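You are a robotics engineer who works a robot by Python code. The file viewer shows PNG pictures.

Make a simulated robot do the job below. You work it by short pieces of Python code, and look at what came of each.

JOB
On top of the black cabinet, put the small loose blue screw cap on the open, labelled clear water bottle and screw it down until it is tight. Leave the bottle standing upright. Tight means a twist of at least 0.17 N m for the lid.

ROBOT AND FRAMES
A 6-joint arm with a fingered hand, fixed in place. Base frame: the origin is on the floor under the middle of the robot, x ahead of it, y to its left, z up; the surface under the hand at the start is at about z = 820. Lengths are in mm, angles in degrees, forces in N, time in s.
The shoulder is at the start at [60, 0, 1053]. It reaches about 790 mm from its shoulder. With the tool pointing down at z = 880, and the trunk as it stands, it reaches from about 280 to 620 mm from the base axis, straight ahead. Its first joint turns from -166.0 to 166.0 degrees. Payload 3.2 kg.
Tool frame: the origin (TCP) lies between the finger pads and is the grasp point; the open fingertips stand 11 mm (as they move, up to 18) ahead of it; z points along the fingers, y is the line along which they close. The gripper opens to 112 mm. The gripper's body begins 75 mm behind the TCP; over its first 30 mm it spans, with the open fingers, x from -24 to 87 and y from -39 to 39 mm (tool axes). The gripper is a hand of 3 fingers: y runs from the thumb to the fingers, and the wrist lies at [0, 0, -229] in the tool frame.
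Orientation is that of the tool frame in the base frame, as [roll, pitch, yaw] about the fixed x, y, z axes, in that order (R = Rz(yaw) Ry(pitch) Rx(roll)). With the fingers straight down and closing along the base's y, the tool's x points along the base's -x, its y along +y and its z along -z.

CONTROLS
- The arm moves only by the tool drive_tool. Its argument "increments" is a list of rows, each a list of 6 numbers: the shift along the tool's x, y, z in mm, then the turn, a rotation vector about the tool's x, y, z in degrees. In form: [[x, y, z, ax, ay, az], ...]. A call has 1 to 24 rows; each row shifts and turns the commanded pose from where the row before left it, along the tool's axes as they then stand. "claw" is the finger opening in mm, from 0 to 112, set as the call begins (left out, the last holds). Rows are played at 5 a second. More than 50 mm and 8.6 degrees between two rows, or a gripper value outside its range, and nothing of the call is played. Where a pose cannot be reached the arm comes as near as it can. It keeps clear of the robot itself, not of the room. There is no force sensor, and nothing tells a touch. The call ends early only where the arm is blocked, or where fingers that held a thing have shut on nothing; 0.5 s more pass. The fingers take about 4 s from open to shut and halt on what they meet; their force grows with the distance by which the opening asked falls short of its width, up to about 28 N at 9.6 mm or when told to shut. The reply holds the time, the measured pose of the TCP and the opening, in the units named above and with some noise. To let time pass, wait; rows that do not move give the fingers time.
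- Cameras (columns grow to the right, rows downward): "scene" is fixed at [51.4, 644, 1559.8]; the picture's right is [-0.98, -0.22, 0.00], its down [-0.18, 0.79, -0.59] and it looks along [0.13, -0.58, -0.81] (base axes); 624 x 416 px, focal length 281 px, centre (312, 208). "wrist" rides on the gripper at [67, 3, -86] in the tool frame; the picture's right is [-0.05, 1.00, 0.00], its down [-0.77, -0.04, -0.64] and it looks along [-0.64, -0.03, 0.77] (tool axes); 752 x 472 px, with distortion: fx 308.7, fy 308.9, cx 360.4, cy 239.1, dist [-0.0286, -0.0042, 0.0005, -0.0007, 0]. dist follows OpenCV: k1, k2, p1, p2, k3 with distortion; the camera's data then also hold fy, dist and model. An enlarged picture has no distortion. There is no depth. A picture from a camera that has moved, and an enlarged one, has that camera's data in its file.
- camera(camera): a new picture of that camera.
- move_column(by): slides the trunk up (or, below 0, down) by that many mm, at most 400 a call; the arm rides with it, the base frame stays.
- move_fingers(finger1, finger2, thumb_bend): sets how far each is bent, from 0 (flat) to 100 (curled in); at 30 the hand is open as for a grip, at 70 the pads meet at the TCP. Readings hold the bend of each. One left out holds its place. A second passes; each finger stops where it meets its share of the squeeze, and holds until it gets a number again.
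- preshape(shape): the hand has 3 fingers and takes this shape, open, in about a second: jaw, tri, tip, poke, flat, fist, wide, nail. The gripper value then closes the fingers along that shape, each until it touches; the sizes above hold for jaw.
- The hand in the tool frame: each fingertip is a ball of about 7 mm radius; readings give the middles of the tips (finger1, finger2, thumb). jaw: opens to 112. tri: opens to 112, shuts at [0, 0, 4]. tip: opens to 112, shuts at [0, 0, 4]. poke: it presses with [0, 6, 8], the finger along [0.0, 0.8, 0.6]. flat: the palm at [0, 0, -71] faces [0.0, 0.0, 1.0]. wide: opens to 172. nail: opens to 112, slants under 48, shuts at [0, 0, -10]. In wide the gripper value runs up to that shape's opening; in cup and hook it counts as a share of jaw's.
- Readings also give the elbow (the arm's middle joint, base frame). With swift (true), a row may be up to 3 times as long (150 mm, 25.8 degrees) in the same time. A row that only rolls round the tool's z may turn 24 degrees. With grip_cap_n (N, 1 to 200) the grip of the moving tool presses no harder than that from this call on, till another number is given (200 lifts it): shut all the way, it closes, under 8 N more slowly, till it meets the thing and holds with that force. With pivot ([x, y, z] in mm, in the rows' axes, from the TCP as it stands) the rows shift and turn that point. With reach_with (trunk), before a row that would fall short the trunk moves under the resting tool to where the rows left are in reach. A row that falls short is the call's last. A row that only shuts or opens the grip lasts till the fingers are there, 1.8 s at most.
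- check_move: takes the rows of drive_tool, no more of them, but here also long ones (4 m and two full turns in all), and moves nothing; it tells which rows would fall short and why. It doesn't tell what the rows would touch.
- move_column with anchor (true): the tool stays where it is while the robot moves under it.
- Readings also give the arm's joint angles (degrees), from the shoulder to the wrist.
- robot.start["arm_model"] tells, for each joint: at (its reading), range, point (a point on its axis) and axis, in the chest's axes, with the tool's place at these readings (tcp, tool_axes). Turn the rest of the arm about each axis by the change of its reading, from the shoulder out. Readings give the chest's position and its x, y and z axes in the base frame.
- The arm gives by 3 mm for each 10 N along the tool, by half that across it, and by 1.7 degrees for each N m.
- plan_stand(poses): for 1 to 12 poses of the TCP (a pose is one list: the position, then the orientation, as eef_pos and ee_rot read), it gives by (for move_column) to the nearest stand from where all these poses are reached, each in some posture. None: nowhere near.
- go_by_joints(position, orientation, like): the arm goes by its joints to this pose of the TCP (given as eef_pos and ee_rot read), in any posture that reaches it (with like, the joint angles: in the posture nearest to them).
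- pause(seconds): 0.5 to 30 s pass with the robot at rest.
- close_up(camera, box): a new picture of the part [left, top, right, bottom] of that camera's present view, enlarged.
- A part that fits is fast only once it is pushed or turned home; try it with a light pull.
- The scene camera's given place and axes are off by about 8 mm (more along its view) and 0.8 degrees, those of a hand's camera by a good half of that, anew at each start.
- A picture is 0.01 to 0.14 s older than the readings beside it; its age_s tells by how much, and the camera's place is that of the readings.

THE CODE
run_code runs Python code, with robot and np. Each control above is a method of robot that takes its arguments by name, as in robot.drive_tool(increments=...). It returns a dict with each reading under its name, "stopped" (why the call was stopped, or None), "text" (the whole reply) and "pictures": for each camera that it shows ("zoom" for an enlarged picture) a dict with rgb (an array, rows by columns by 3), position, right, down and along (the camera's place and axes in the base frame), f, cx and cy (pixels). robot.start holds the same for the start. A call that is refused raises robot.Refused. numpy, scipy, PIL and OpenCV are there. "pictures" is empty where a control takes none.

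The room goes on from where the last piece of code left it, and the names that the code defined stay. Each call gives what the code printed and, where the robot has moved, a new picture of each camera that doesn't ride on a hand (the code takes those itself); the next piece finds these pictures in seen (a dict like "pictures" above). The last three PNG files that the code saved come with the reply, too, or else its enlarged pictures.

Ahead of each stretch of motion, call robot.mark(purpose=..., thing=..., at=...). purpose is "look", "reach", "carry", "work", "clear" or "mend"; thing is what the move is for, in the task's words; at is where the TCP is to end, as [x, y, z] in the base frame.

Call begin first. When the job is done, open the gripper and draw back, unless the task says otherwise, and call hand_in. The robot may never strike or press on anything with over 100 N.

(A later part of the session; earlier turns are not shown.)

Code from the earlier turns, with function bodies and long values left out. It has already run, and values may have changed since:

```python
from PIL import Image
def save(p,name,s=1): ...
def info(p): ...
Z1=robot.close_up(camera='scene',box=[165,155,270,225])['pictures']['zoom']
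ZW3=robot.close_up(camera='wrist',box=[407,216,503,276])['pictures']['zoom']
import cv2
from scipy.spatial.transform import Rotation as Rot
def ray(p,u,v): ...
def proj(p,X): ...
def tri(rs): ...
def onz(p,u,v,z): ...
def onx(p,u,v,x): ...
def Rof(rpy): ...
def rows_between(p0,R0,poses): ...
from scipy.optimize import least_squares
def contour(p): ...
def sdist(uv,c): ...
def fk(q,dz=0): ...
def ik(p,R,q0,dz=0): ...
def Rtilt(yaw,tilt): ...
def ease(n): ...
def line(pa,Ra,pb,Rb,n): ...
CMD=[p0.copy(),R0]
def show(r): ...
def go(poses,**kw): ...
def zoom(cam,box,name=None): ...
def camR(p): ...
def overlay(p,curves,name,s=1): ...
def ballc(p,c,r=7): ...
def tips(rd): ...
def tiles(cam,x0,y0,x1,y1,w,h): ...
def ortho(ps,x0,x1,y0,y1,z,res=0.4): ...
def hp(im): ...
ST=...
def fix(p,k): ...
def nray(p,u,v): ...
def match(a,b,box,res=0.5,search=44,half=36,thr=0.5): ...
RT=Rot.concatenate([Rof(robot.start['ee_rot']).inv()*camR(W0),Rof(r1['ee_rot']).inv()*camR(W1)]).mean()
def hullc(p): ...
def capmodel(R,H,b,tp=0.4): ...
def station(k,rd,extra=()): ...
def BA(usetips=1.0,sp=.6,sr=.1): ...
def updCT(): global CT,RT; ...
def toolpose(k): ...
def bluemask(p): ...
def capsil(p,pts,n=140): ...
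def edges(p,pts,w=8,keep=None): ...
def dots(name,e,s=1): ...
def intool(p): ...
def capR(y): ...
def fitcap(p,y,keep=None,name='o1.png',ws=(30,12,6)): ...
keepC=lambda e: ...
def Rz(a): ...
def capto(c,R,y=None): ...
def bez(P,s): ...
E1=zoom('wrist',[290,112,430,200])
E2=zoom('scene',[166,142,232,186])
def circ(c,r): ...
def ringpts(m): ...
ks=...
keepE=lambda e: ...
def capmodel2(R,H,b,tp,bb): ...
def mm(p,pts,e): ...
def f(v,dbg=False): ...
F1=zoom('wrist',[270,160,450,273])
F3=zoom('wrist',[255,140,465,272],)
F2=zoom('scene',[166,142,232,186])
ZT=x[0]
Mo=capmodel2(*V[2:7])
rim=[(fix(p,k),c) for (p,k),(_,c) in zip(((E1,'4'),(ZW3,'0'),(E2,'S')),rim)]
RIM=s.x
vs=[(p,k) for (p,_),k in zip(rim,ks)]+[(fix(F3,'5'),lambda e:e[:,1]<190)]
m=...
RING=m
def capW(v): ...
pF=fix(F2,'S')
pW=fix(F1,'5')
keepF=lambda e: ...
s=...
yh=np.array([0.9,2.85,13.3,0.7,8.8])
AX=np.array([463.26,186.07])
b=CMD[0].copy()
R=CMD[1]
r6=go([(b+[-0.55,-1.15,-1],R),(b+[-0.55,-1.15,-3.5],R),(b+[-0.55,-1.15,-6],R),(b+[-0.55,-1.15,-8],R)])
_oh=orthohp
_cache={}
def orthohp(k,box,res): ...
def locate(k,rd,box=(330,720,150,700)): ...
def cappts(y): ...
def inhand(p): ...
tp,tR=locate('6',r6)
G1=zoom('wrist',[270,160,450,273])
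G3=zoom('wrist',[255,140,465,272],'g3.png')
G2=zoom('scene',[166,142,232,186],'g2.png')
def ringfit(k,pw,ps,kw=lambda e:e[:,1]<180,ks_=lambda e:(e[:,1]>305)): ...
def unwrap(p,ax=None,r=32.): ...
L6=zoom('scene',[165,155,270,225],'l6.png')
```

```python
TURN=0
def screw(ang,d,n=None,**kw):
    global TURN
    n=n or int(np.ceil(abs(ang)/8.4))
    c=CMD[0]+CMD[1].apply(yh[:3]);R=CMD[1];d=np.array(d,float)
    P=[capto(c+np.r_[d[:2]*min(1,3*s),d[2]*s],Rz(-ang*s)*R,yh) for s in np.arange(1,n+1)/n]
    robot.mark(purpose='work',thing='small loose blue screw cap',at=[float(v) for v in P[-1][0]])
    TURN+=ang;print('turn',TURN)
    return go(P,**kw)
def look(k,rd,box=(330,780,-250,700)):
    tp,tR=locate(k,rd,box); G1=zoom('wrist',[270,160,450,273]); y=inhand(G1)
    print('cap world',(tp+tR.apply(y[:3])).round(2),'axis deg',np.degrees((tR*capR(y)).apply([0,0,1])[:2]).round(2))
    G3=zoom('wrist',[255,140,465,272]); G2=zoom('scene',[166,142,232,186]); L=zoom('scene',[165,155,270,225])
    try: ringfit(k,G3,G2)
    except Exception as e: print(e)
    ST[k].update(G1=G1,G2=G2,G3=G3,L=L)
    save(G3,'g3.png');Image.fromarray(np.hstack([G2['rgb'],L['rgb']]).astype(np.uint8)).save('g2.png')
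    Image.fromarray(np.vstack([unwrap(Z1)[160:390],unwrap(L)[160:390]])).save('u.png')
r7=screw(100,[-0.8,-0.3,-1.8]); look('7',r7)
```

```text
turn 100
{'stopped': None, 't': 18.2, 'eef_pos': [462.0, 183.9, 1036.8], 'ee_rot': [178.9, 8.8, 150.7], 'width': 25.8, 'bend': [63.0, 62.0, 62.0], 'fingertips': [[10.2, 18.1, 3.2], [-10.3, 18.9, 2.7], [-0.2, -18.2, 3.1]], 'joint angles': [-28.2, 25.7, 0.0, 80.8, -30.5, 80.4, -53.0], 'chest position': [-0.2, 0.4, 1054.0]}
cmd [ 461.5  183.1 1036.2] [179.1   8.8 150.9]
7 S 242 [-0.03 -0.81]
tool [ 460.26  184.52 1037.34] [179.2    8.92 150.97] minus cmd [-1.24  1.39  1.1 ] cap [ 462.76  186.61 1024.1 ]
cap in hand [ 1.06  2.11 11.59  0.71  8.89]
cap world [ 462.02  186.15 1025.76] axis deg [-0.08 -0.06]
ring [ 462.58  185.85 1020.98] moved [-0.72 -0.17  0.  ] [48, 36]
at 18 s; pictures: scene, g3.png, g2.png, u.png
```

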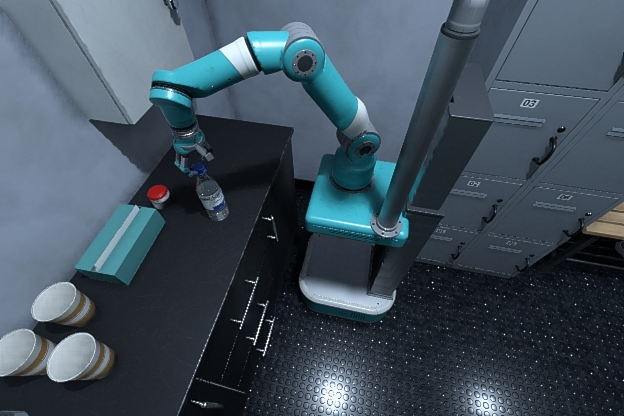

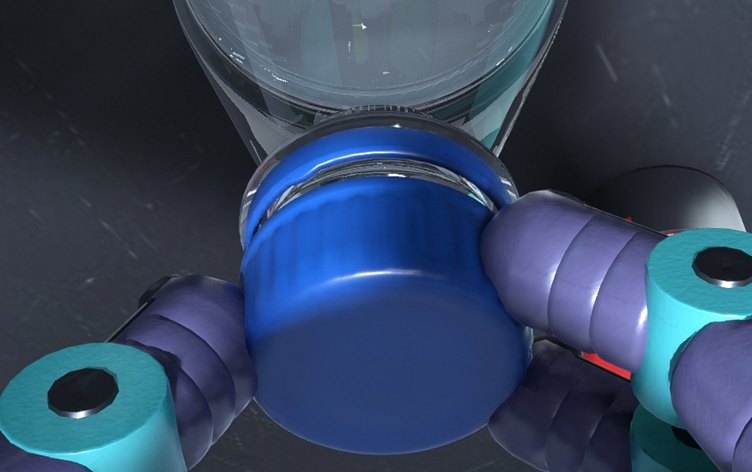

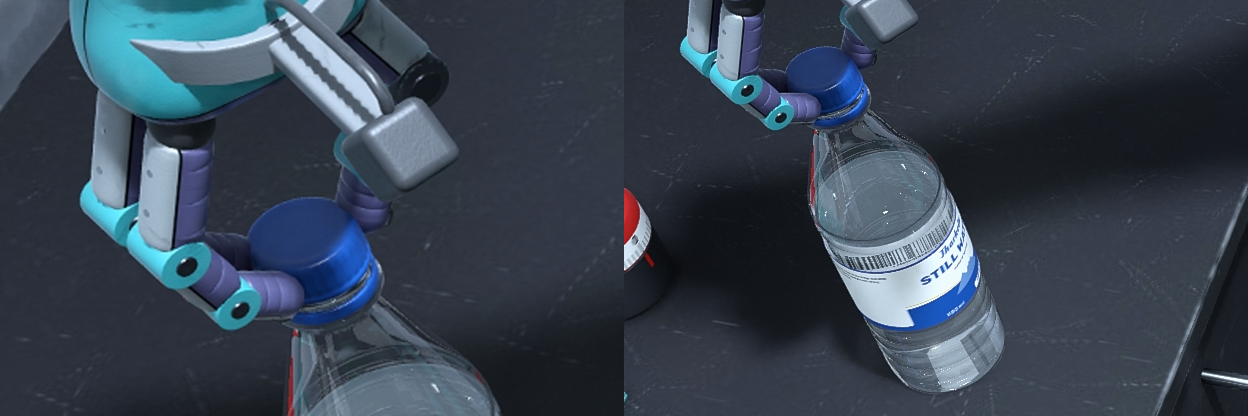

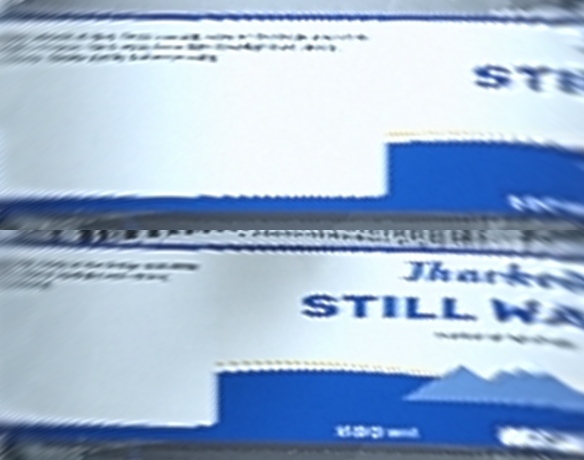

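```python
yh=np.array([1.06,2.11,11.6,0.7,8.85])
r=go([(CMD[0]+[0.4,0.05,-1.5],CMD[1]),(CMD[0]+[0.8,0.1,-3.0],CMD[1])])
look('8',r)
```

```text
{'stopped': None, 't': 18.6, 'eef_pos': [462.3, 184.1, 1036.3], 'ee_rot': [178.9, 9.0, 150.7], 'width': 25.9, 'bend': [63.0, 62.0, 62.0], 'fingertips': [[10.2, 18.1, 3.2], [-10.3, 18.9, 2.7], [-0.2, -18.2, 3.1]], 'joint angles': [-28.2, 25.8, 0.0, 80.8, -30.4, 80.3, -52.9], 'chest position': [-0.6, 0.3, 1054.0]}
cmd [ 462.3  183.2 1033.2] [179.1   8.8 150.9]
8 S 239 [-1.12 -0.13]
tool [ 460.47  184.78 1036.86] [178.97   9.16 150.67] minus cmd [-1.83  1.54  3.62] cap [ 462.3   186.41 1025.28]
cap in hand [ 1.03  1.97 11.23  0.94  9.03]
cap world [ 462.2   186.3  1025.64] axis deg [-0.15 -0.  ]
ring [ 462.67  186.05 1020.98] moved [-0.62  0.04  0.  ] [47, 35]
at 19 s; pictures: scene, g3.png, g2.png, u.png
```

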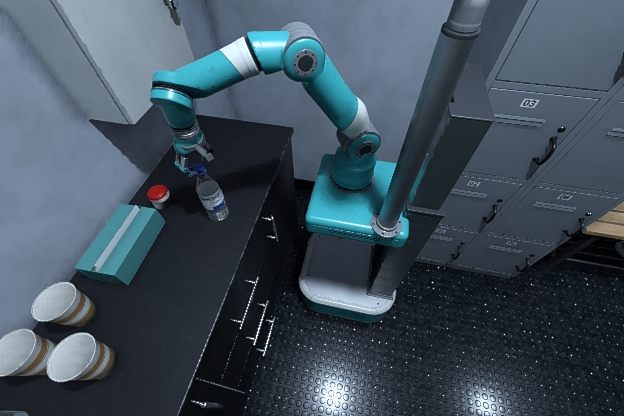

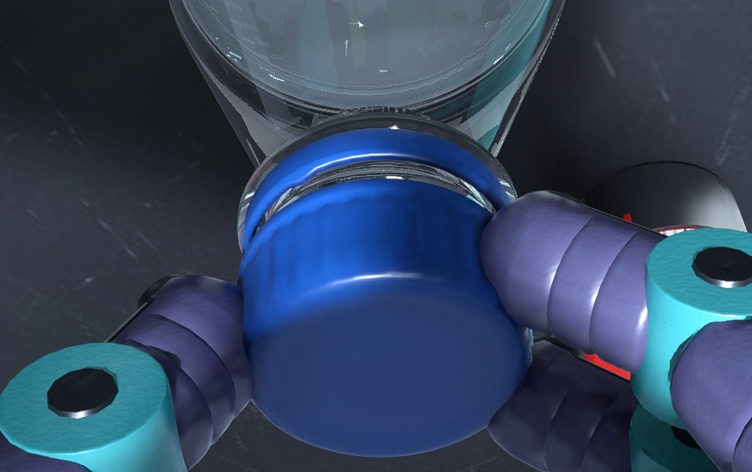

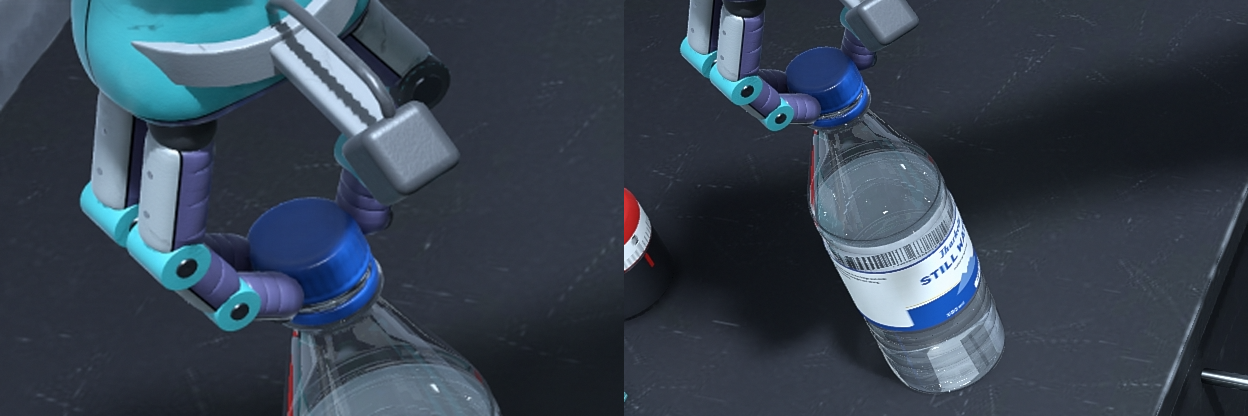

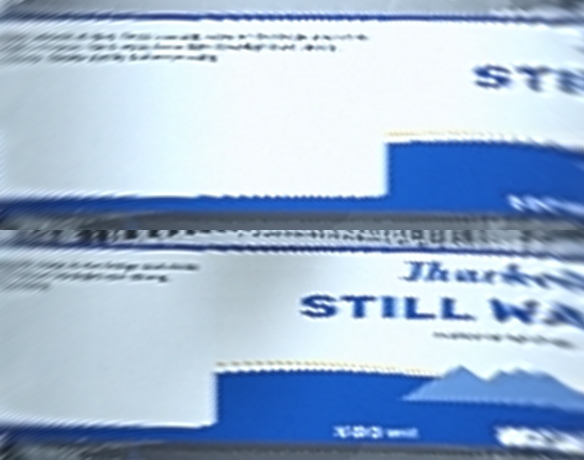

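```python
yh=np.array([1.0,1.9,11.2,0.8,8.9])
r9=screw(100,[0.2,0,-1.3]); look('9',r9)
```

```text
turn 200
{'stopped': None, 't': 21.4, 'eef_pos': [462.0, 187.9, 1034.5], 'ee_rot': [178.9, 8.9, 50.7], 'width': 25.9, 'bend': [63.0, 62.0, 62.0], 'fingertips': [[10.2, 18.1, 3.2], [-10.3, 18.9, 2.7], [-0.2, -18.2, 3.1]], 'joint angles': [-27.3, 38.6, 0.0, 59.2, -39.7, 109.3, 31.6], 'chest position': [-0.5, 0.2, 1054.0]}
cmd [ 463.   186.6 1031.9] [179.1   8.8  50.9]
9 S 183 [2.43 2.63]
tool [ 461.1   189.76 1035.64] [178.81   8.89  51.34] minus cmd [-1.9  3.2  3.7] cap [ 462.3   187.85 1024.46]
cap in hand [ 0.98  2.09 10.76  0.74  8.65]
cap world [ 462.47  187.78 1024.9 ] axis deg [-0.2   0.46]
ring [ 461.93  187.16 1020.98] moved [-1.36  1.14  0.  ] [43, 36]
at 21 s; pictures: scene, g3.png, g2.png, u.png
```

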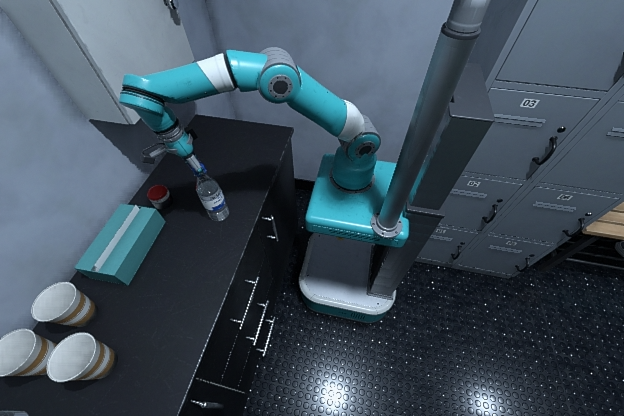

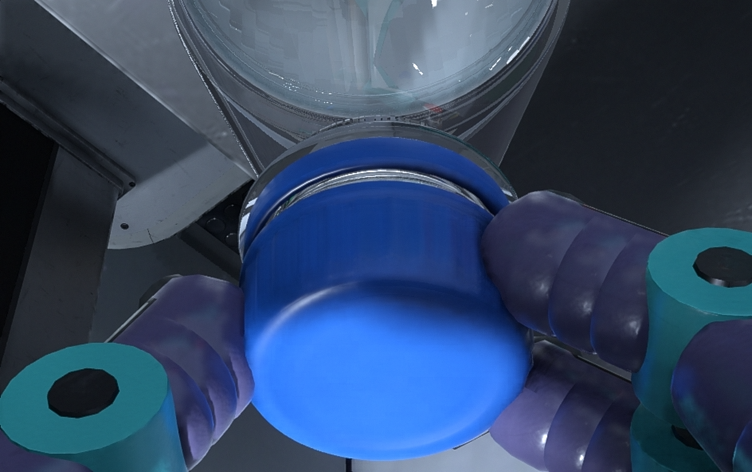

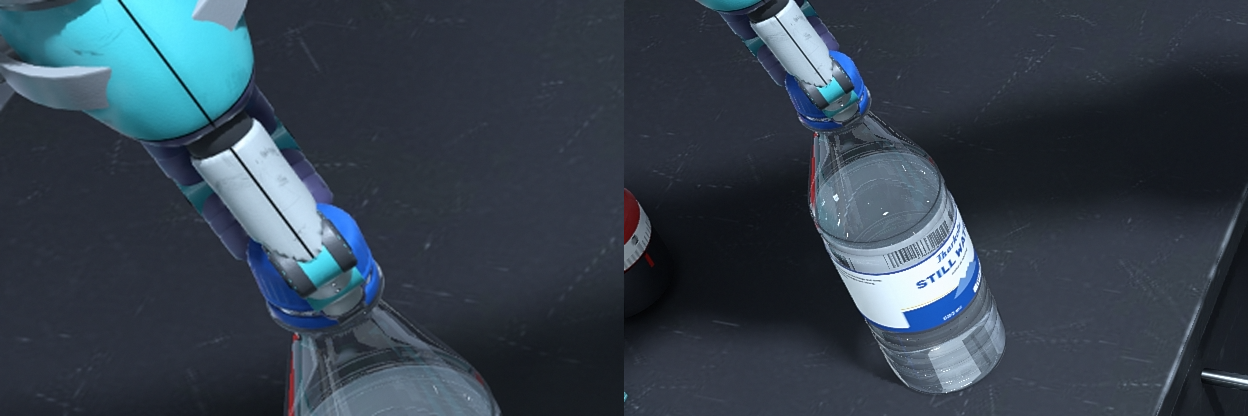

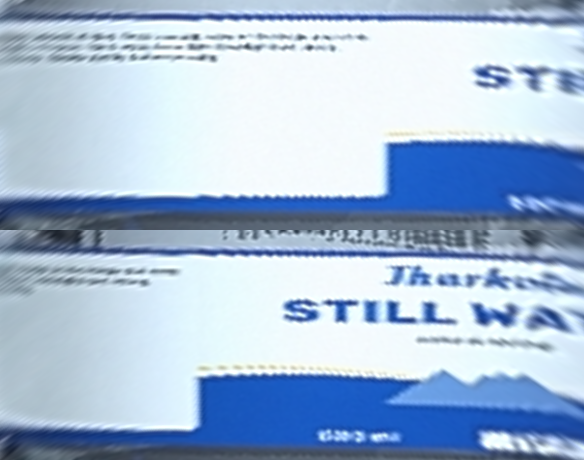

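```python
yh=np.array([0.95,2.05,10.75,0.8,8.8])
r10=screw(132,[0.4,-0.7,-1.3]); look('10',r10)
```

```text
turn 332
{'stopped': None, 't': 25.0, 'eef_pos': [467.2, 184.1, 1034.9], 'ee_rot': [179.4, 8.5, -81.1], 'width': 25.9, 'bend': [63.0, 62.0, 62.0], 'fingertips': [[10.2, 18.1, 3.2], [-10.3, 18.9, 2.7], [-0.2, -18.2, 3.1]], 'joint angles': [-19.9, 30.6, 0.0, 73.4, -17.6, 89.5, 162.4], 'chest position': [-0.5, 0.3, 1054.0]}
cmd [ 467.   183.6 1030.6] [179.1   8.8 -81.1]
code9:16: RuntimeWarning: overflow encountered in cast
  uv=(proj(p,P)-0.5).astype(np.float32).reshape(X.shape+(2,))
10 S 215 [-2.69  2.41]
tool [ 466.95  184.03 1034.37] [179.43   8.75 -80.51] minus cmd [-0.    0.47  3.73] cap [ 464.71  184.36 1023.62]
cap in hand [ 1.01  2.15 10.35  0.29  8.64]
cap world [ 464.63  184.22 1024.01] axis deg [ 0.29 -0.07]
ring [ 464.49  185.09 1020.98] moved [ 1.2  -0.93  0.  ] [39, 41]
at 25 s; pictures: scene, g3.png, g2.png, u.png
```

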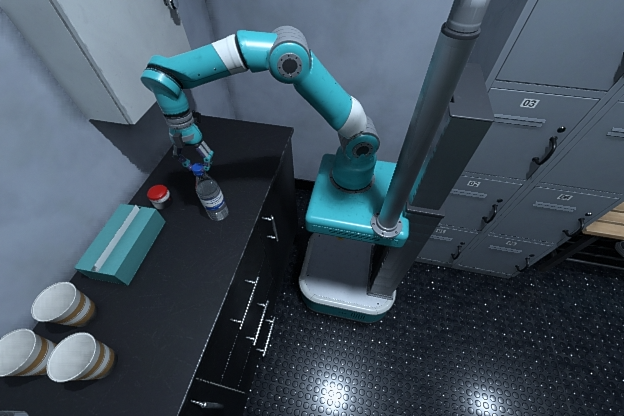

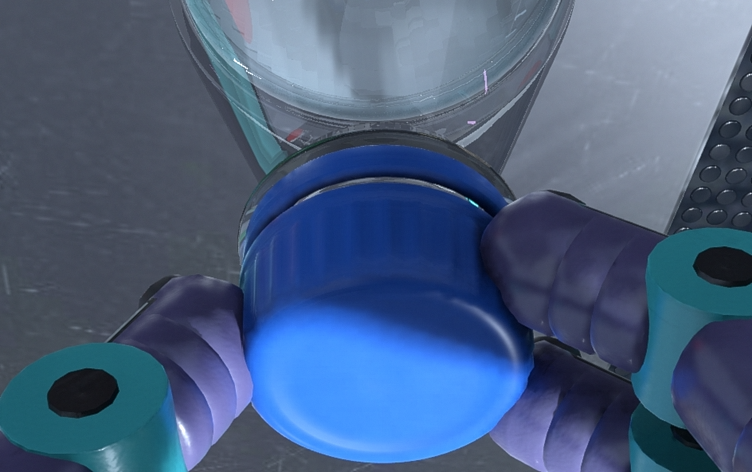

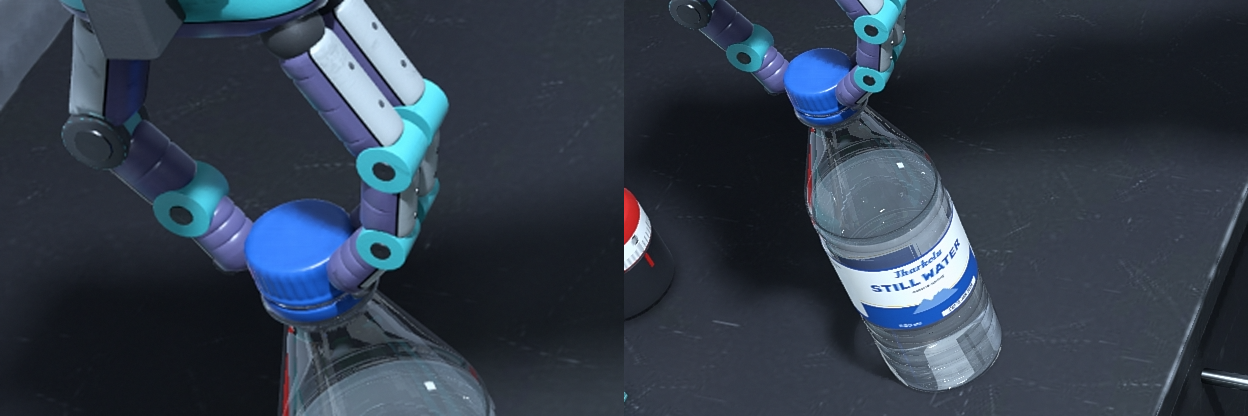

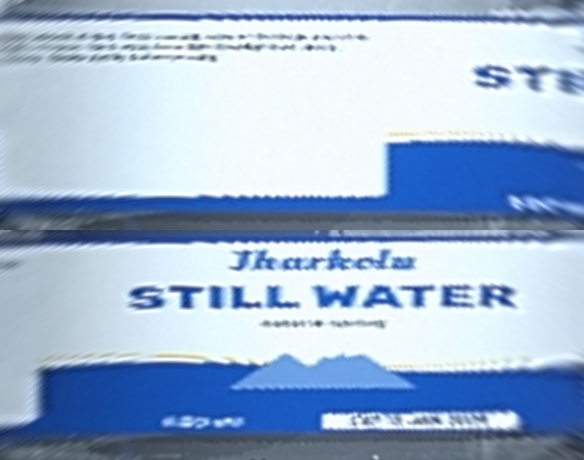

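```python
def Rup(yaw): return Rof([180,0,yaw])
AX2=np.array([463.5,185.3]); yaw0=-81.1; yaw1=yaw0+14+12*23.5
pt=np.r_[AX2,1037.8]-Rup(yaw1).apply([0,1.8,0])+[1.0,-0.5,0]
robot.mark(purpose='reach',thing='small loose blue screw cap',at=[float(v) for v in pt])
r=go([(CMD[0]+[-0.3,0.3,3.0],CMD[1])])
P=[(CMD[0].copy(),CMD[1])]+line(CMD[0],CMD[1],pt,Rup(yaw0+14),2)+[(pt,Rup(yaw0+14+23.5*i)) for i in range(1,13)]
rows=np.round(rows_between(CMD[0],CMD[1],P),5)+0.0
print(rows[:5]); print(robot.check_move(increments=rows.tolist())['text'])
r11=robot.drive_tool(increments=rows.tolist(),claw=52); CMD[0],CMD[1]=P[-1][0].copy(),P[-1][1]; show(r11)
tp,tR=locate('11',r11,(330,780,-250,700))
H1=zoom('wrist',[240,135,490,292],'h1.png');H2=zoom('scene',[166,142,232,186],'h2.png');L11=zoom('scene',[165,155,270,225],'l.png')
```

```text
{'stopped': None, 't': 25.5, 'eef_pos': [466.6, 183.7, 1035.1], 'ee_rot': [179.3, 8.3, -81.3], 'width': 25.8, 'bend': [63.0, 62.0, 62.0], 'fingertips': [[10.2, 18.1, 3.2], [-10.3, 18.9, 2.7], [-0.2, -18.2, 3.1]], 'joint angles': [-20.0, 30.7, 0.0, 73.1, -17.8, 89.9, 162.5], 'chest position': [-0.0, 0.4, 1053.8]}
cmd [ 466.7  183.9 1033.6] [179.1   8.8 -81.1]
[[  0.        0.        0.        0.        0.        0.     ]
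 [ -0.14109   0.62974  -2.07411  -0.11109   4.43859  -6.96963]
 [ -0.05614   0.62175  -2.08055  -0.11109   4.43859  -6.96963]
 [  0.        0.        0.        0.        0.      -23.5    ]
 [  0.        0.        0.        0.        0.      -23.5    ]]
every row is in reach
fingertips at the last pose, as now bent (base frame): [[447.0, 193.0, 1036.0], [463.0, 206.0, 1036.0], [476.0, 170.0, 1036.0]]
{'stopped': None, 't': 29.8, 'eef_pos': [465.6, 184.3, 1039.8], 'ee_rot': [-180.0, 0.0, -144.9], 'width': 51.4, 'bend': [51.0, 52.0, 52.0], 'fingertips': [[10.3, 33.1, 4.9], [-10.0, 32.5, 3.9], [-0.5, -33.1, 2.7]], 'joint angles': [-24.3, 31.3, 0.0, 70.5, -27.9, 93.4, -128.8], 'chest position': [-0.0, 0.6, 1053.9]}
11 S 393 [1.96 1.73]
tool [ 464.77  183.71 1038.43] [ 179.96    0.03 -145.23] minus cmd [-0.76  0.39  0.63] cap [ 462.82  184.86 1027.68]
at 30 s; pictures: scene, h1.png, h2.png, l.png
```

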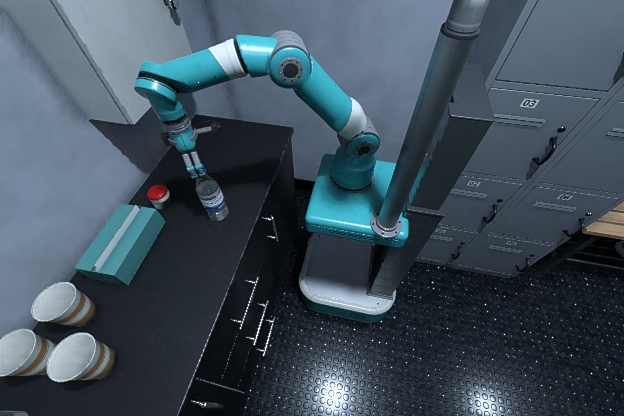

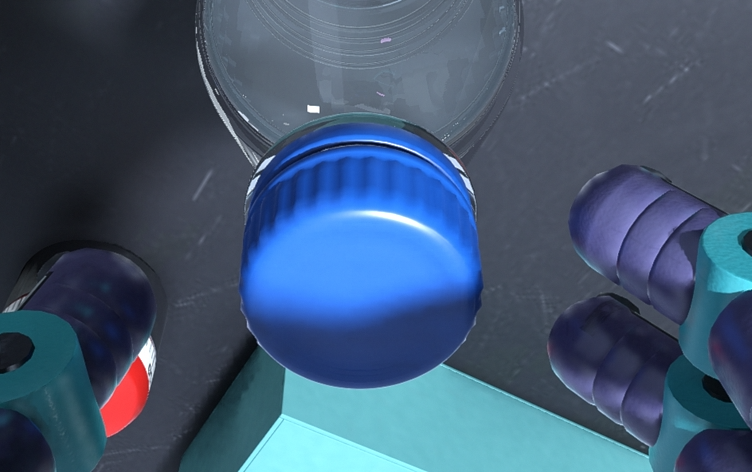

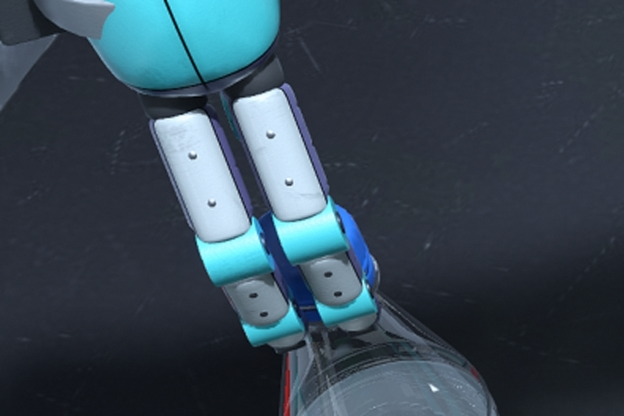

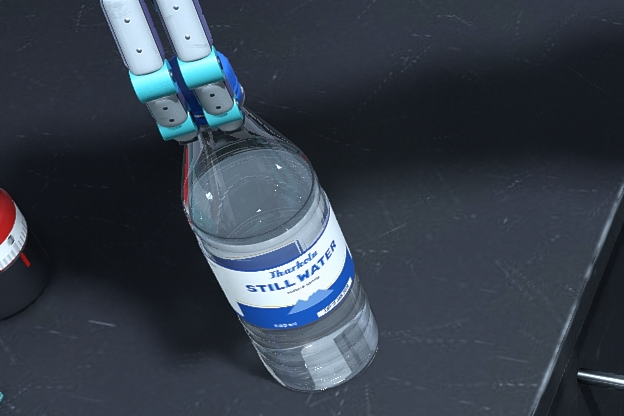

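```python
def freefit(k,H):
    p=fix(H,k);v=np.r_[AX2,1024.]
    for w in (12,5):
        e1=edges(p,Mo+v,w,lambda e:e[:,1]>245);e2=edges(p,ringpts(np.r_[v[:2],RING[2:]]),w,lambda e:e[:,1]<165)
        v=least_squares(lambda v:np.r_[mm(p,Mo+v,e1),mm(p,ringpts(np.r_[v[:2],RING[2:]]),e2)],v,loss='soft_l1',f_scale=.1).x
    tp,tR=toolpose(k);print('cap',v.round(2),'in tool',tR.inv().apply(v-tp).round(2))
    overlay(p,list((Mo+v).reshape(9,-1,3)[[2,6]])+list(ringpts(np.r_[v[:2],RING[2:]]).reshape(2,-1,3)),'o1.png',2)
    return v
v11=freefit('11',H1)
```

```text
cap [ 464.33  184.94 1023.37] in tool [-0.33  1.25 15.07]
at 30 s; pictures: o1.png
```

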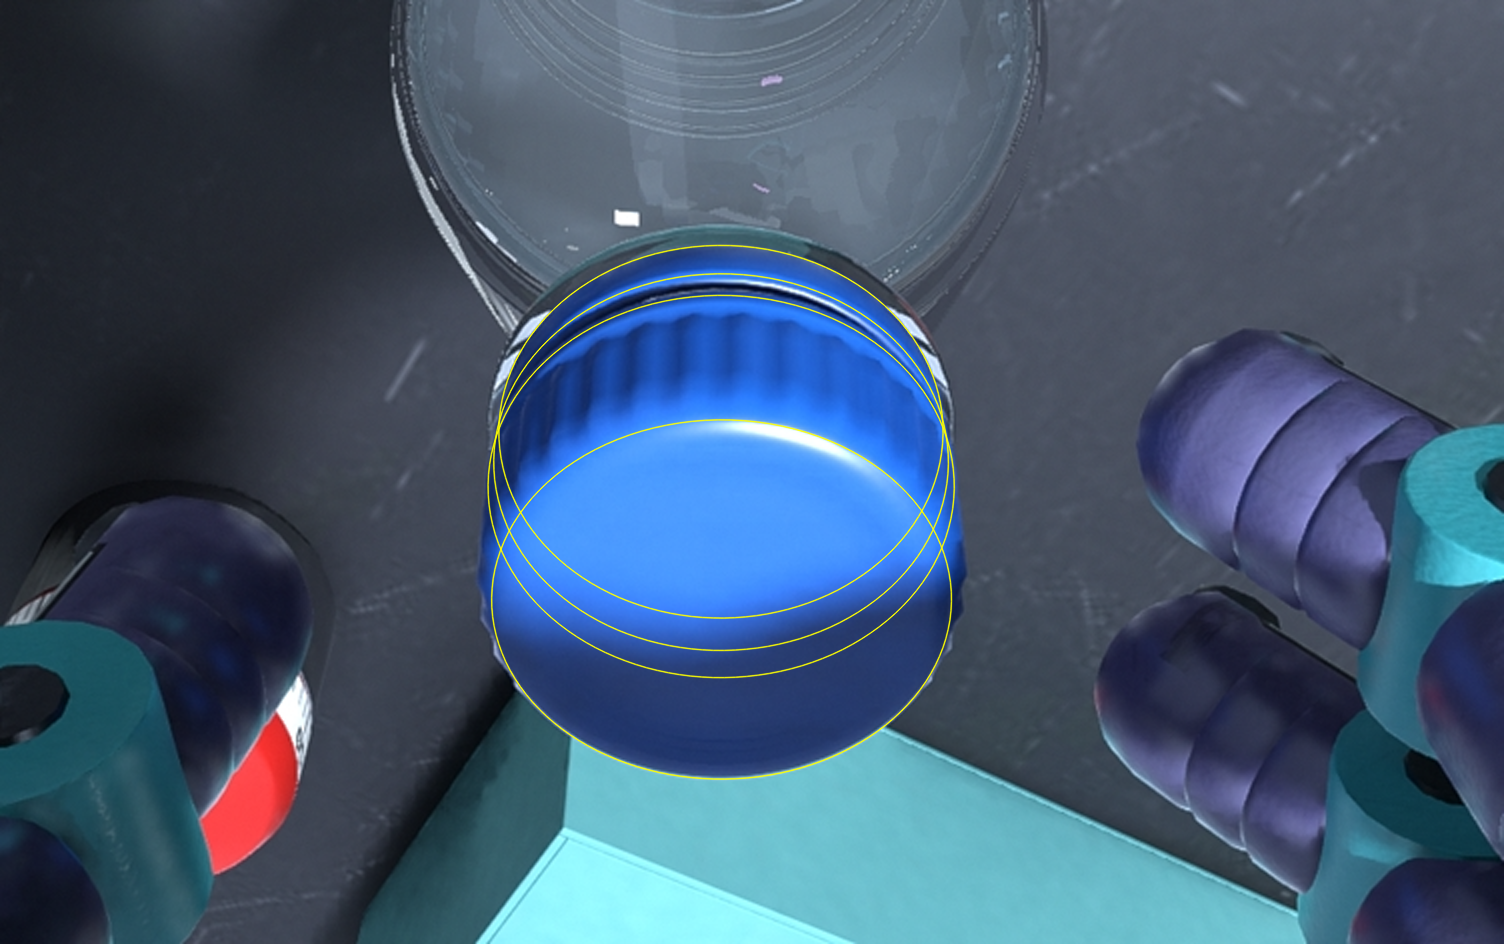

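```python
R=CMD[1];p=CMD[0]+R.apply([-0.2,-0.7,1.2])
r=go([(p,R),(p,R)],claw=0)
yh=np.array([-0.1,2.0,13.8,0.5,0.])
def keepC(e): return (e[:,1]>425)|((e[:,1]>395)&(e[:,0]>270)&(e[:,0]<480))
def held(k,G):
    p=intool(G);tp,tR=toolpose(k);zr=RING[2];v=np.r_[v11];pw=fix(G,k)
    for w in (25,10,5):
        e1=edges(pw,Mo+v,w,lambda e:(e[:,1]>380)&(e[:,0]>285)&(e[:,0]<478));e2=edges(pw,ringpts(np.r_[v[:2],RING[2:]]),min(w,12),lambda e:e[:,1]<185)
        v=least_squares(lambda v:np.r_[mm(pw,Mo+v,e1),mm(pw,ringpts(np.r_[v[:2],RING[2:]]),e2)],v,loss='soft_l1',f_scale=.1).x
    print('cap',v.round(2),'in tool',tR.inv().apply(v-tp).round(2),len(e1),len(e2))
    overlay(pw,list((Mo+v).reshape(9,-1,3)[[6]])+list(ringpts(np.r_[v[:2],RING[2:]]).reshape(2,-1,3)[1:]),'g3.png',1)
    return v
def look(k,rd,ref,box=(330,780,-250,700)):
    tp,tR=locate(k,rd,box); print('yaw lag',((tR*CMD[1].inv()).as_rotvec(degrees=True)).round(3))
    G3=zoom('wrist',[255,140,465,272]); G2=zoom('scene',[166,142,232,186]); L=zoom('scene',[165,155,270,225])
    ST[k].update(G2=G2,G3=G3,L=L)
    try: ST[k]['v']=held(k,G3)
    except Exception as e: print(e);save(G3,'g3.png')
    Image.fromarray(np.hstack([G2['rgb'],L['rgb']]).astype(np.uint8)).save('g2.png')
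    Image.fromarray(np.vstack([unwrap(ref,v11)[160:390],unwrap(L,v11)[160:390]])).save('u.png')
look('12',r,L11)
```

```text
{'stopped': None, 't': 30.7, 'eef_pos': [465.5, 183.7, 1036.0], 'ee_rot': [-180.0, -0.1, -144.9], 'width': 29.6, 'bend': [59.0, 60.0, 59.0], 'fingertips': [[9.9, 23.4, 5.0], [-10.6, 20.2, 5.2], [0.1, -23.1, 2.9]], 'joint angles': [-24.2, 31.4, 0.0, 70.9, -27.7, 92.9, -128.6], 'chest position': [-0.0, 0.5, 1053.9]}
cmd [ 466.1  182.9 1036.6] [ 180.     0.  -145.1]
12 S 396 [0.48 0.93]
tool [ 465.01  183.08 1037.05] [ 179.97    0.05 -144.91] minus cmd [-1.08  0.21  0.45] cap [ 463.95  184.78 1023.25]
yaw lag [ 0.058 -0.022  0.189]
cap [ 464.32  184.89 1026.27] in tool [-0.47  1.87 10.78] 15 42
at 31 s; pictures: scene, g3.png, g2.png, u.png
```

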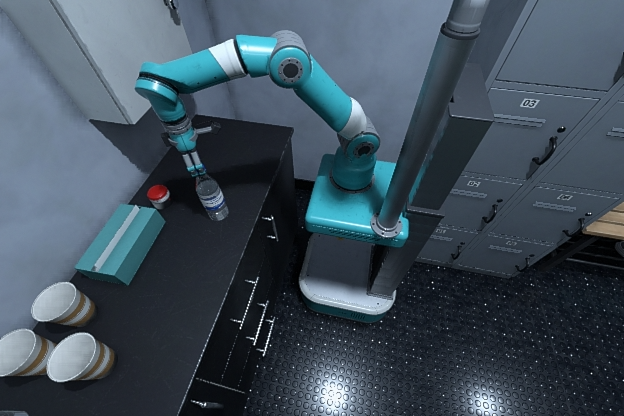

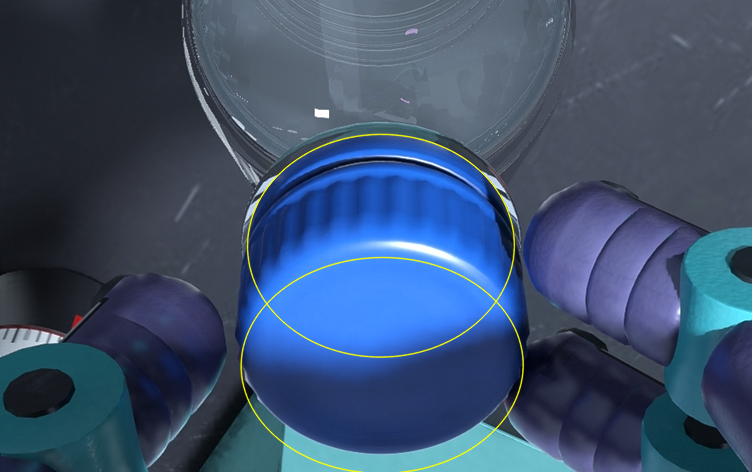

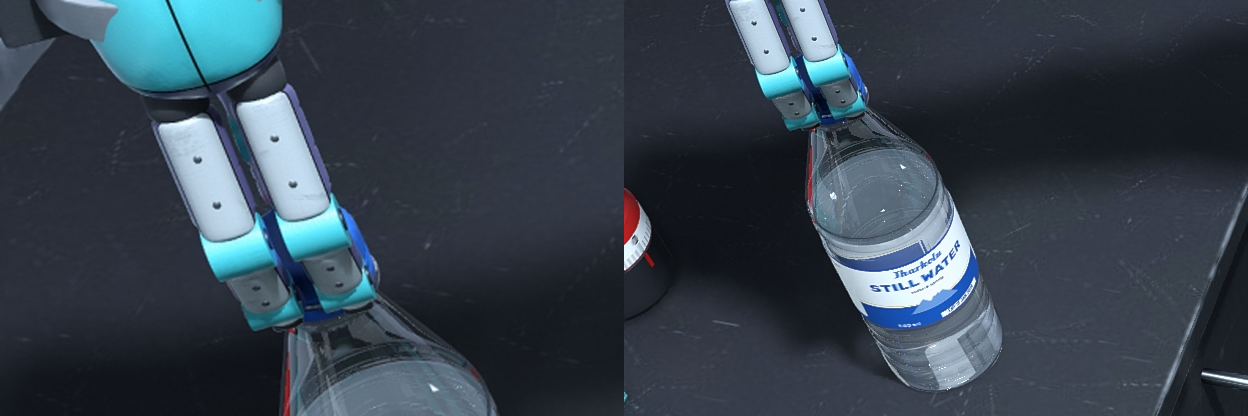

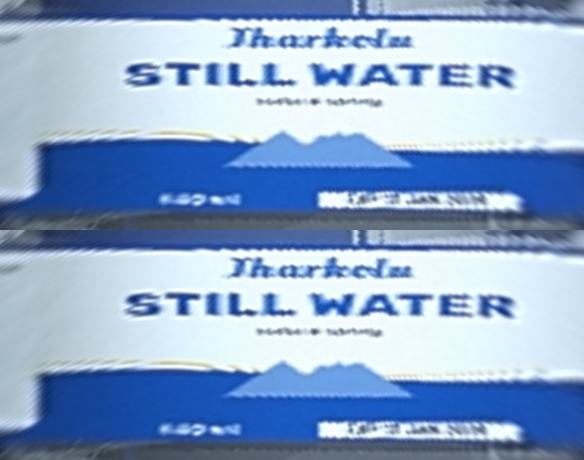

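```python
def held(k,G):
    tp,tR=toolpose(k);v=np.r_[v11];pw=fix(G,k)
    for w in (12,8,5):
        e1=edges(pw,Mo+v,w,lambda e:(e[:,1]>380)&(e[:,1]<469)&(e[:,0]>290)&(e[:,0]<470));e2=edges(pw,ringpts(np.r_[v[:2],RING[2:]]),min(w,12),lambda e:e[:,1]<160)
        v=least_squares(lambda v:np.r_[mm(pw,Mo+v,e1),mm(pw,ringpts(np.r_[v[:2],RING[2:]]),e2)],v,loss='soft_l1',f_scale=.1).x
    print('cap',v.round(2),'in tool',tR.inv().apply(v-tp).round(2),len(e1),len(e2))
    overlay(pw,list((Mo+v).reshape(9,-1,3)[[6]])+list(ringpts(np.r_[v[:2],RING[2:]]).reshape(2,-1,3)[1:]),'g3.png',1)
    return v
def look(k,rd,ref,box=(330,780,-250,700)):
    tp,tR=locate(k,rd,box); print('yaw lag',((tR*CMD[1].inv()).as_rotvec(degrees=True)).round(3))
    G3=zoom('wrist',[255,150,465,282]); G2=zoom('scene',[166,142,232,186]); L=zoom('scene',[165,155,270,225])
    ST[k].update(G2=G2,G3=G3,L=L)
    try: ST[k]['v']=held(k,G3)
    except Exception as e: print(e);save(G3,'g3.png')
    Image.fromarray(np.hstack([G2['rgb'],L['rgb']]).astype(np.uint8)).save('g2.png')
    Image.fromarray(np.vstack([unwrap(ref,v11)[160:390],unwrap(L,v11)[160:390]])).save('u.png')
r=go([(CMD[0],CMD[1])],claw=0)
if r['width']<27.5 and r['width']>22:
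    robot.mark(purpose='work',thing='small loose blue screw cap',at=[float(v) for v in CMD[0]+[0,0,-6]])
    b=CMD[0].copy()
    r=go([(b+[0.2*i,0.08*i,-2*i],CMD[1]) for i in (1,2,3)])
look('13',r,L11)
```

```text
{'stopped': None, 't': 31.4, 'eef_pos': [464.9, 182.7, 1036.9], 'ee_rot': [-180.0, -0.1, -144.9], 'width': 24.6, 'bend': [62.0, 62.0, 61.0], 'fingertips': [[9.9, 18.5, 4.5], [-10.0, 17.8, 3.8], [-0.4, -18.4, 3.8]], 'joint angles': [-24.2, 31.4, 0.0, 71.0, -27.7, 92.8, -128.6], 'chest position': [-0.0, 0.5, 1053.9]}
cmd [ 466.1  182.9 1036.6] [ 180.     0.  -145.1]
{'stopped': None, 't': 32.5, 'eef_pos': [465.2, 183.9, 1034.3], 'ee_rot': [179.9, 0.1, -144.9], 'width': 24.7, 'bend': [62.0, 62.0, 61.0], 'fingertips': [[9.9, 18.5, 4.5], [-10.0, 17.8, 3.8], [-0.4, -18.4, 3.8]], 'joint angles': [-24.2, 31.6, 0.0, 71.2, -27.3, 92.2, -128.4], 'chest position': [-0.6, 0.3, 1054.0]}
cmd [ 466.7  183.1 1030.6] [ 180.     0.  -145.1]
13 S 410 [-0.46  0.76]
tool [ 465.24  183.3  1034.73] [ 179.89    0.19 -144.95] minus cmd [-1.45  0.2   4.13] cap [ 464.19  185.04 1020.93]
yaw lag [ 0.198 -0.09   0.153]
cap [ 464.83  184.93 1023.37] in tool [-0.56  1.55 11.37] 0 42
at 32 s; pictures: scene, g3.png, g2.png, u.png
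```

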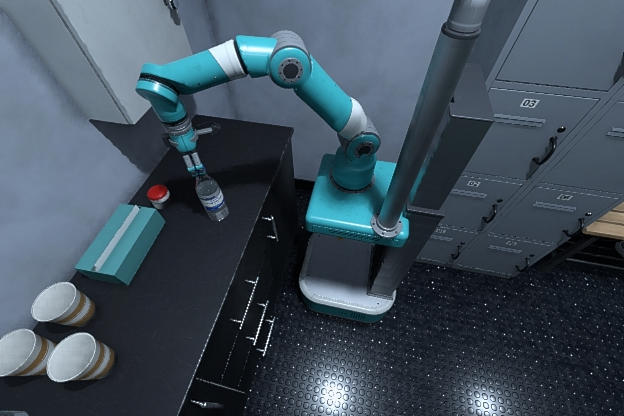

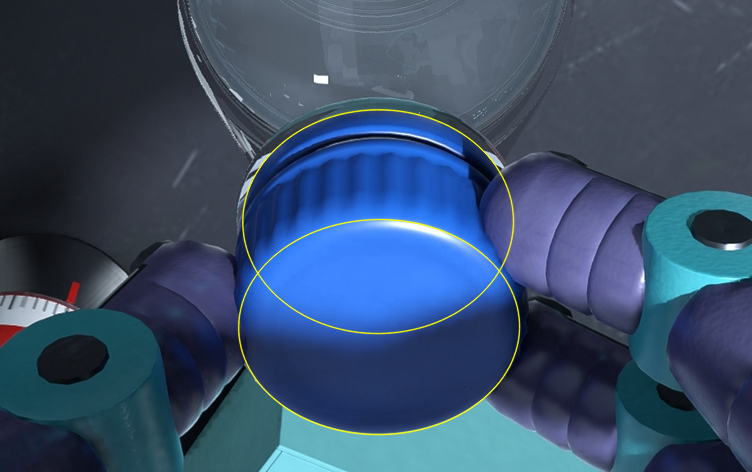

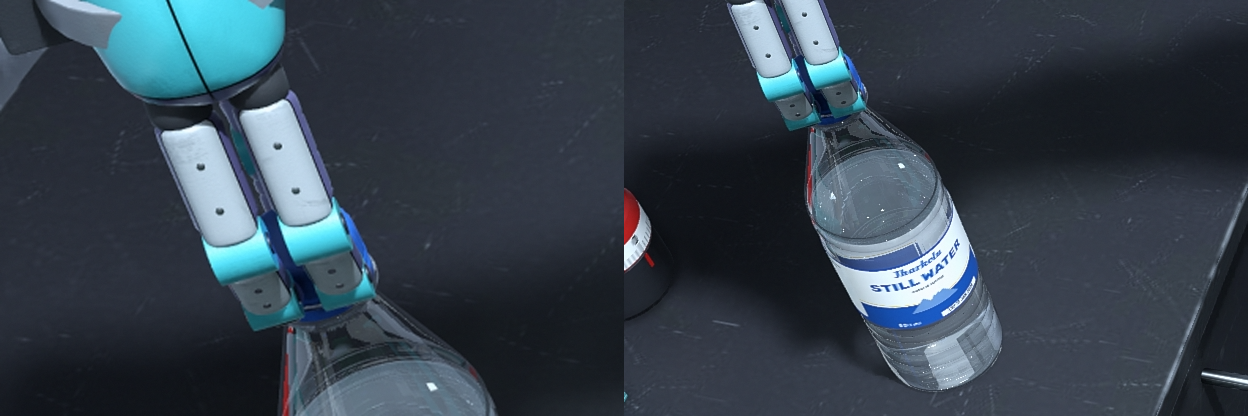

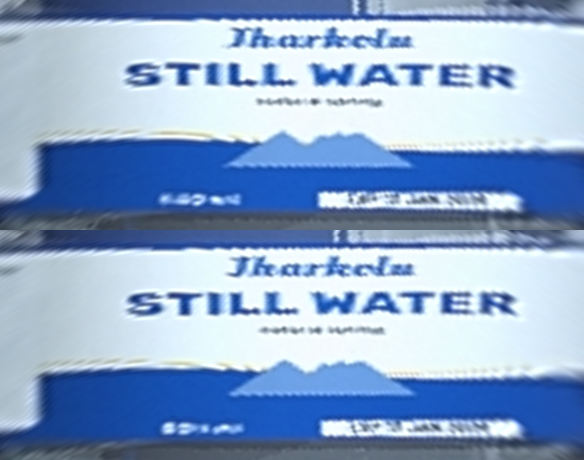

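```python
yh=np.array([-0.3,1.5,11.0,0,0.])
def screw2(ang,n,pre,dz):
    global TURN
    c=CMD[0]+CMD[1].apply(yh[:3])+np.array(pre,float);R=CMD[1]
    P=[capto(c+[0,0,dz*s],Rz(-ang*s)*R,yh) for s in np.arange(0 if abs(pre[2])>1 else 1,n+1)/n]
    robot.mark(purpose='work',thing='small loose blue screw cap',at=[float(v) for v in P[-1][0]])
    TURN+=ang;print('turn',TURN)
    return go(P)
def labelturn(La,Lb,va,vb):
    a=unwrap(La,va)[185:370,170:430];b=unwrap(Lb,vb)[170:385]
    c=cv2.matchTemplate(b,a,cv2.TM_CCOEFF_NORMED);_,mx,_,(u,v)=cv2.minMaxLoc(c);print('bottle turned cw',(170-u)/4,'q',round(mx,2))
r=screw2(48,6,[0,0.1,-3.5],-0.6); look('14',r,L11); labelturn(L11,ST['14']['L'],v11,(v11+ST['14']['v'])/2)
```

```text
turn 380
{'stopped': None, 't': 34.3, 'eef_pos': [464.9, 183.8, 1032.3], 'ee_rot': [179.8, 0.1, 167.6], 'width': 25.2, 'bend': [63.0, 63.0, 61.0], 'fingertips': [[10.6, 18.0, 2.7], [-10.0, 17.8, 3.8], [-0.3, -17.4, 1.7]], 'joint angles': [-24.3, 31.4, 0.0, 71.8, -26.9, 91.3, -80.4], 'chest position': [-0.7, -0.7, 1053.8]}
cmd [ 465.5  183.2 1026.5] [180.    0.  166.9]
14 S 370 [-2.04  1.13]
tool [ 463.59  184.78 1033.13] [179.7    0.31 168.61] minus cmd [-1.87  1.57  6.63] cap [ 464.24  186.24 1022.14]
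yaw lag [ 0.224 -0.364  1.715]
cap [ 464.41  186.34 1023.16] in tool [-0.44  1.64  9.99] 28 40
bottle turned cw 36.25 q 0.9
at 34 s; pictures: scene, g3.png, g2.png, u.png
```

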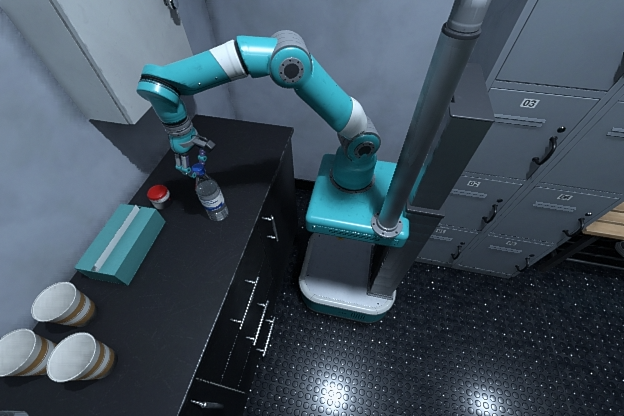

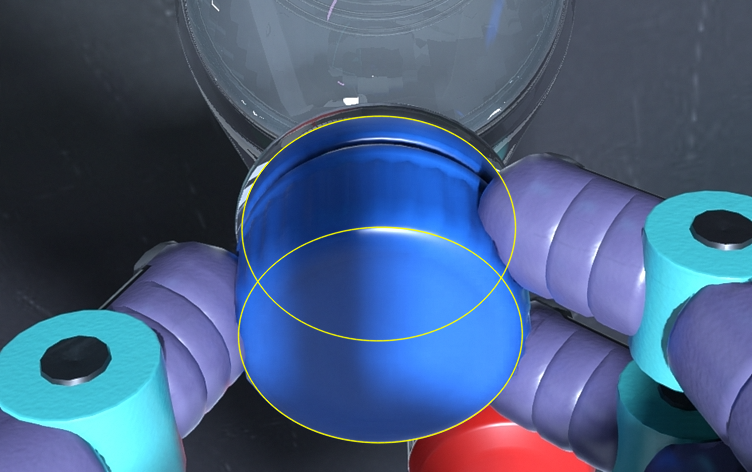

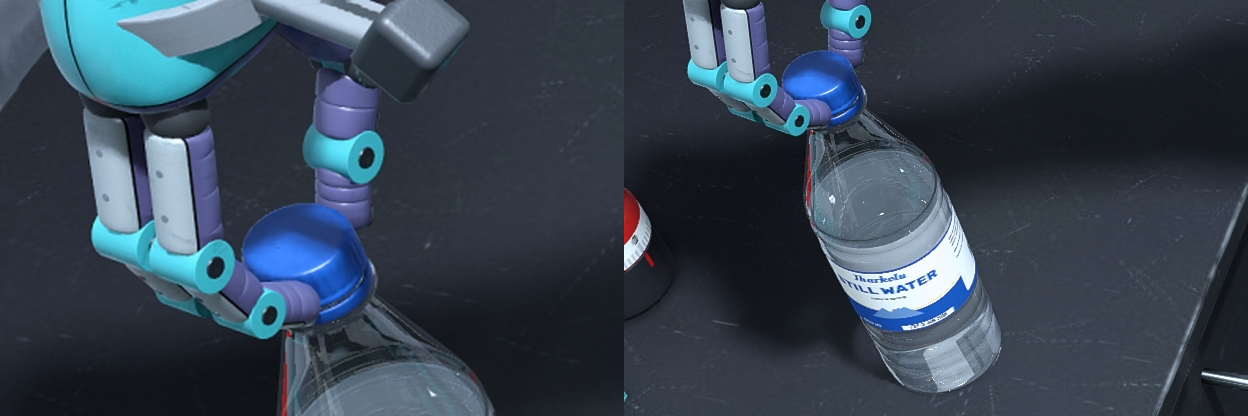

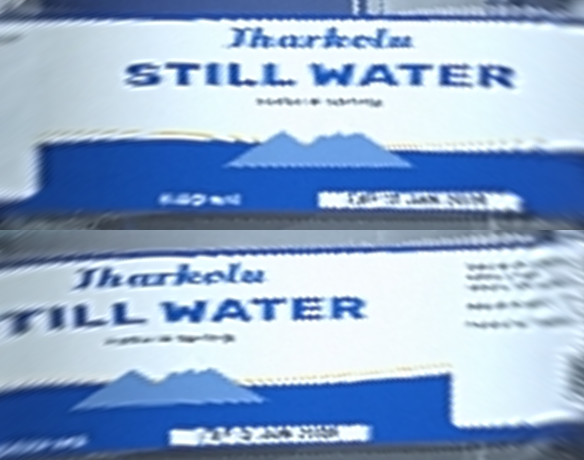

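```python
r14=r
look('15',r14,L11); labelturn(L11,ST['15']['L'],v11,(v11+ST['15']['v'])/2)
for k in ('13','14','15'):
    p=ST[k]['pics'][0]; print(k,p['position'],p['age_s'],(camR(p)*RT.inv()).as_euler('xyz',degrees=True).round(2))
a=ST['13']['G3']['rgb'];b=ST['15']['G3']['rgb']
def eg(a):
    g=cv2.GaussianBlur(np.log(a.astype(np.float32)+20),(0,0),1)
    return np.clip(np.sqrt((cv2.Sobel(g,cv2.CV_32F,1,0)**2+cv2.Sobel(g,cv2.CV_32F,0,1)**2).sum(2))*200,0,255).astype(np.uint8)
Image.fromarray(np.dstack([eg(a),eg(b),eg(b)])).resize((1504,944)).save('d.png')
```

```text
15 S 364 [-2.04  1.17]
tool [ 463.57  184.78 1033.13] [179.7    0.31 168.61] minus cmd [-1.88  1.56  6.63] cap [ 464.23  186.23 1022.14]
yaw lag [ 0.225 -0.368  1.716]
cap [ 464.39  186.34 1023.15] in tool [-0.44  1.64  9.99] 28 40
bottle turned cw 36.25 q 0.9
13 [ 409.4  146.4 1123. ] 0.108 [ 179.86    0.18 -144.96]
14 [ 399.9  201.6 1121.3] 0.103 [179.71   0.22 167.59]
15 [ 399.9  201.6 1121.3] 0.103 [179.71   0.22 167.59]
at 34 s; pictures: g2.png, u.png, d.png
```

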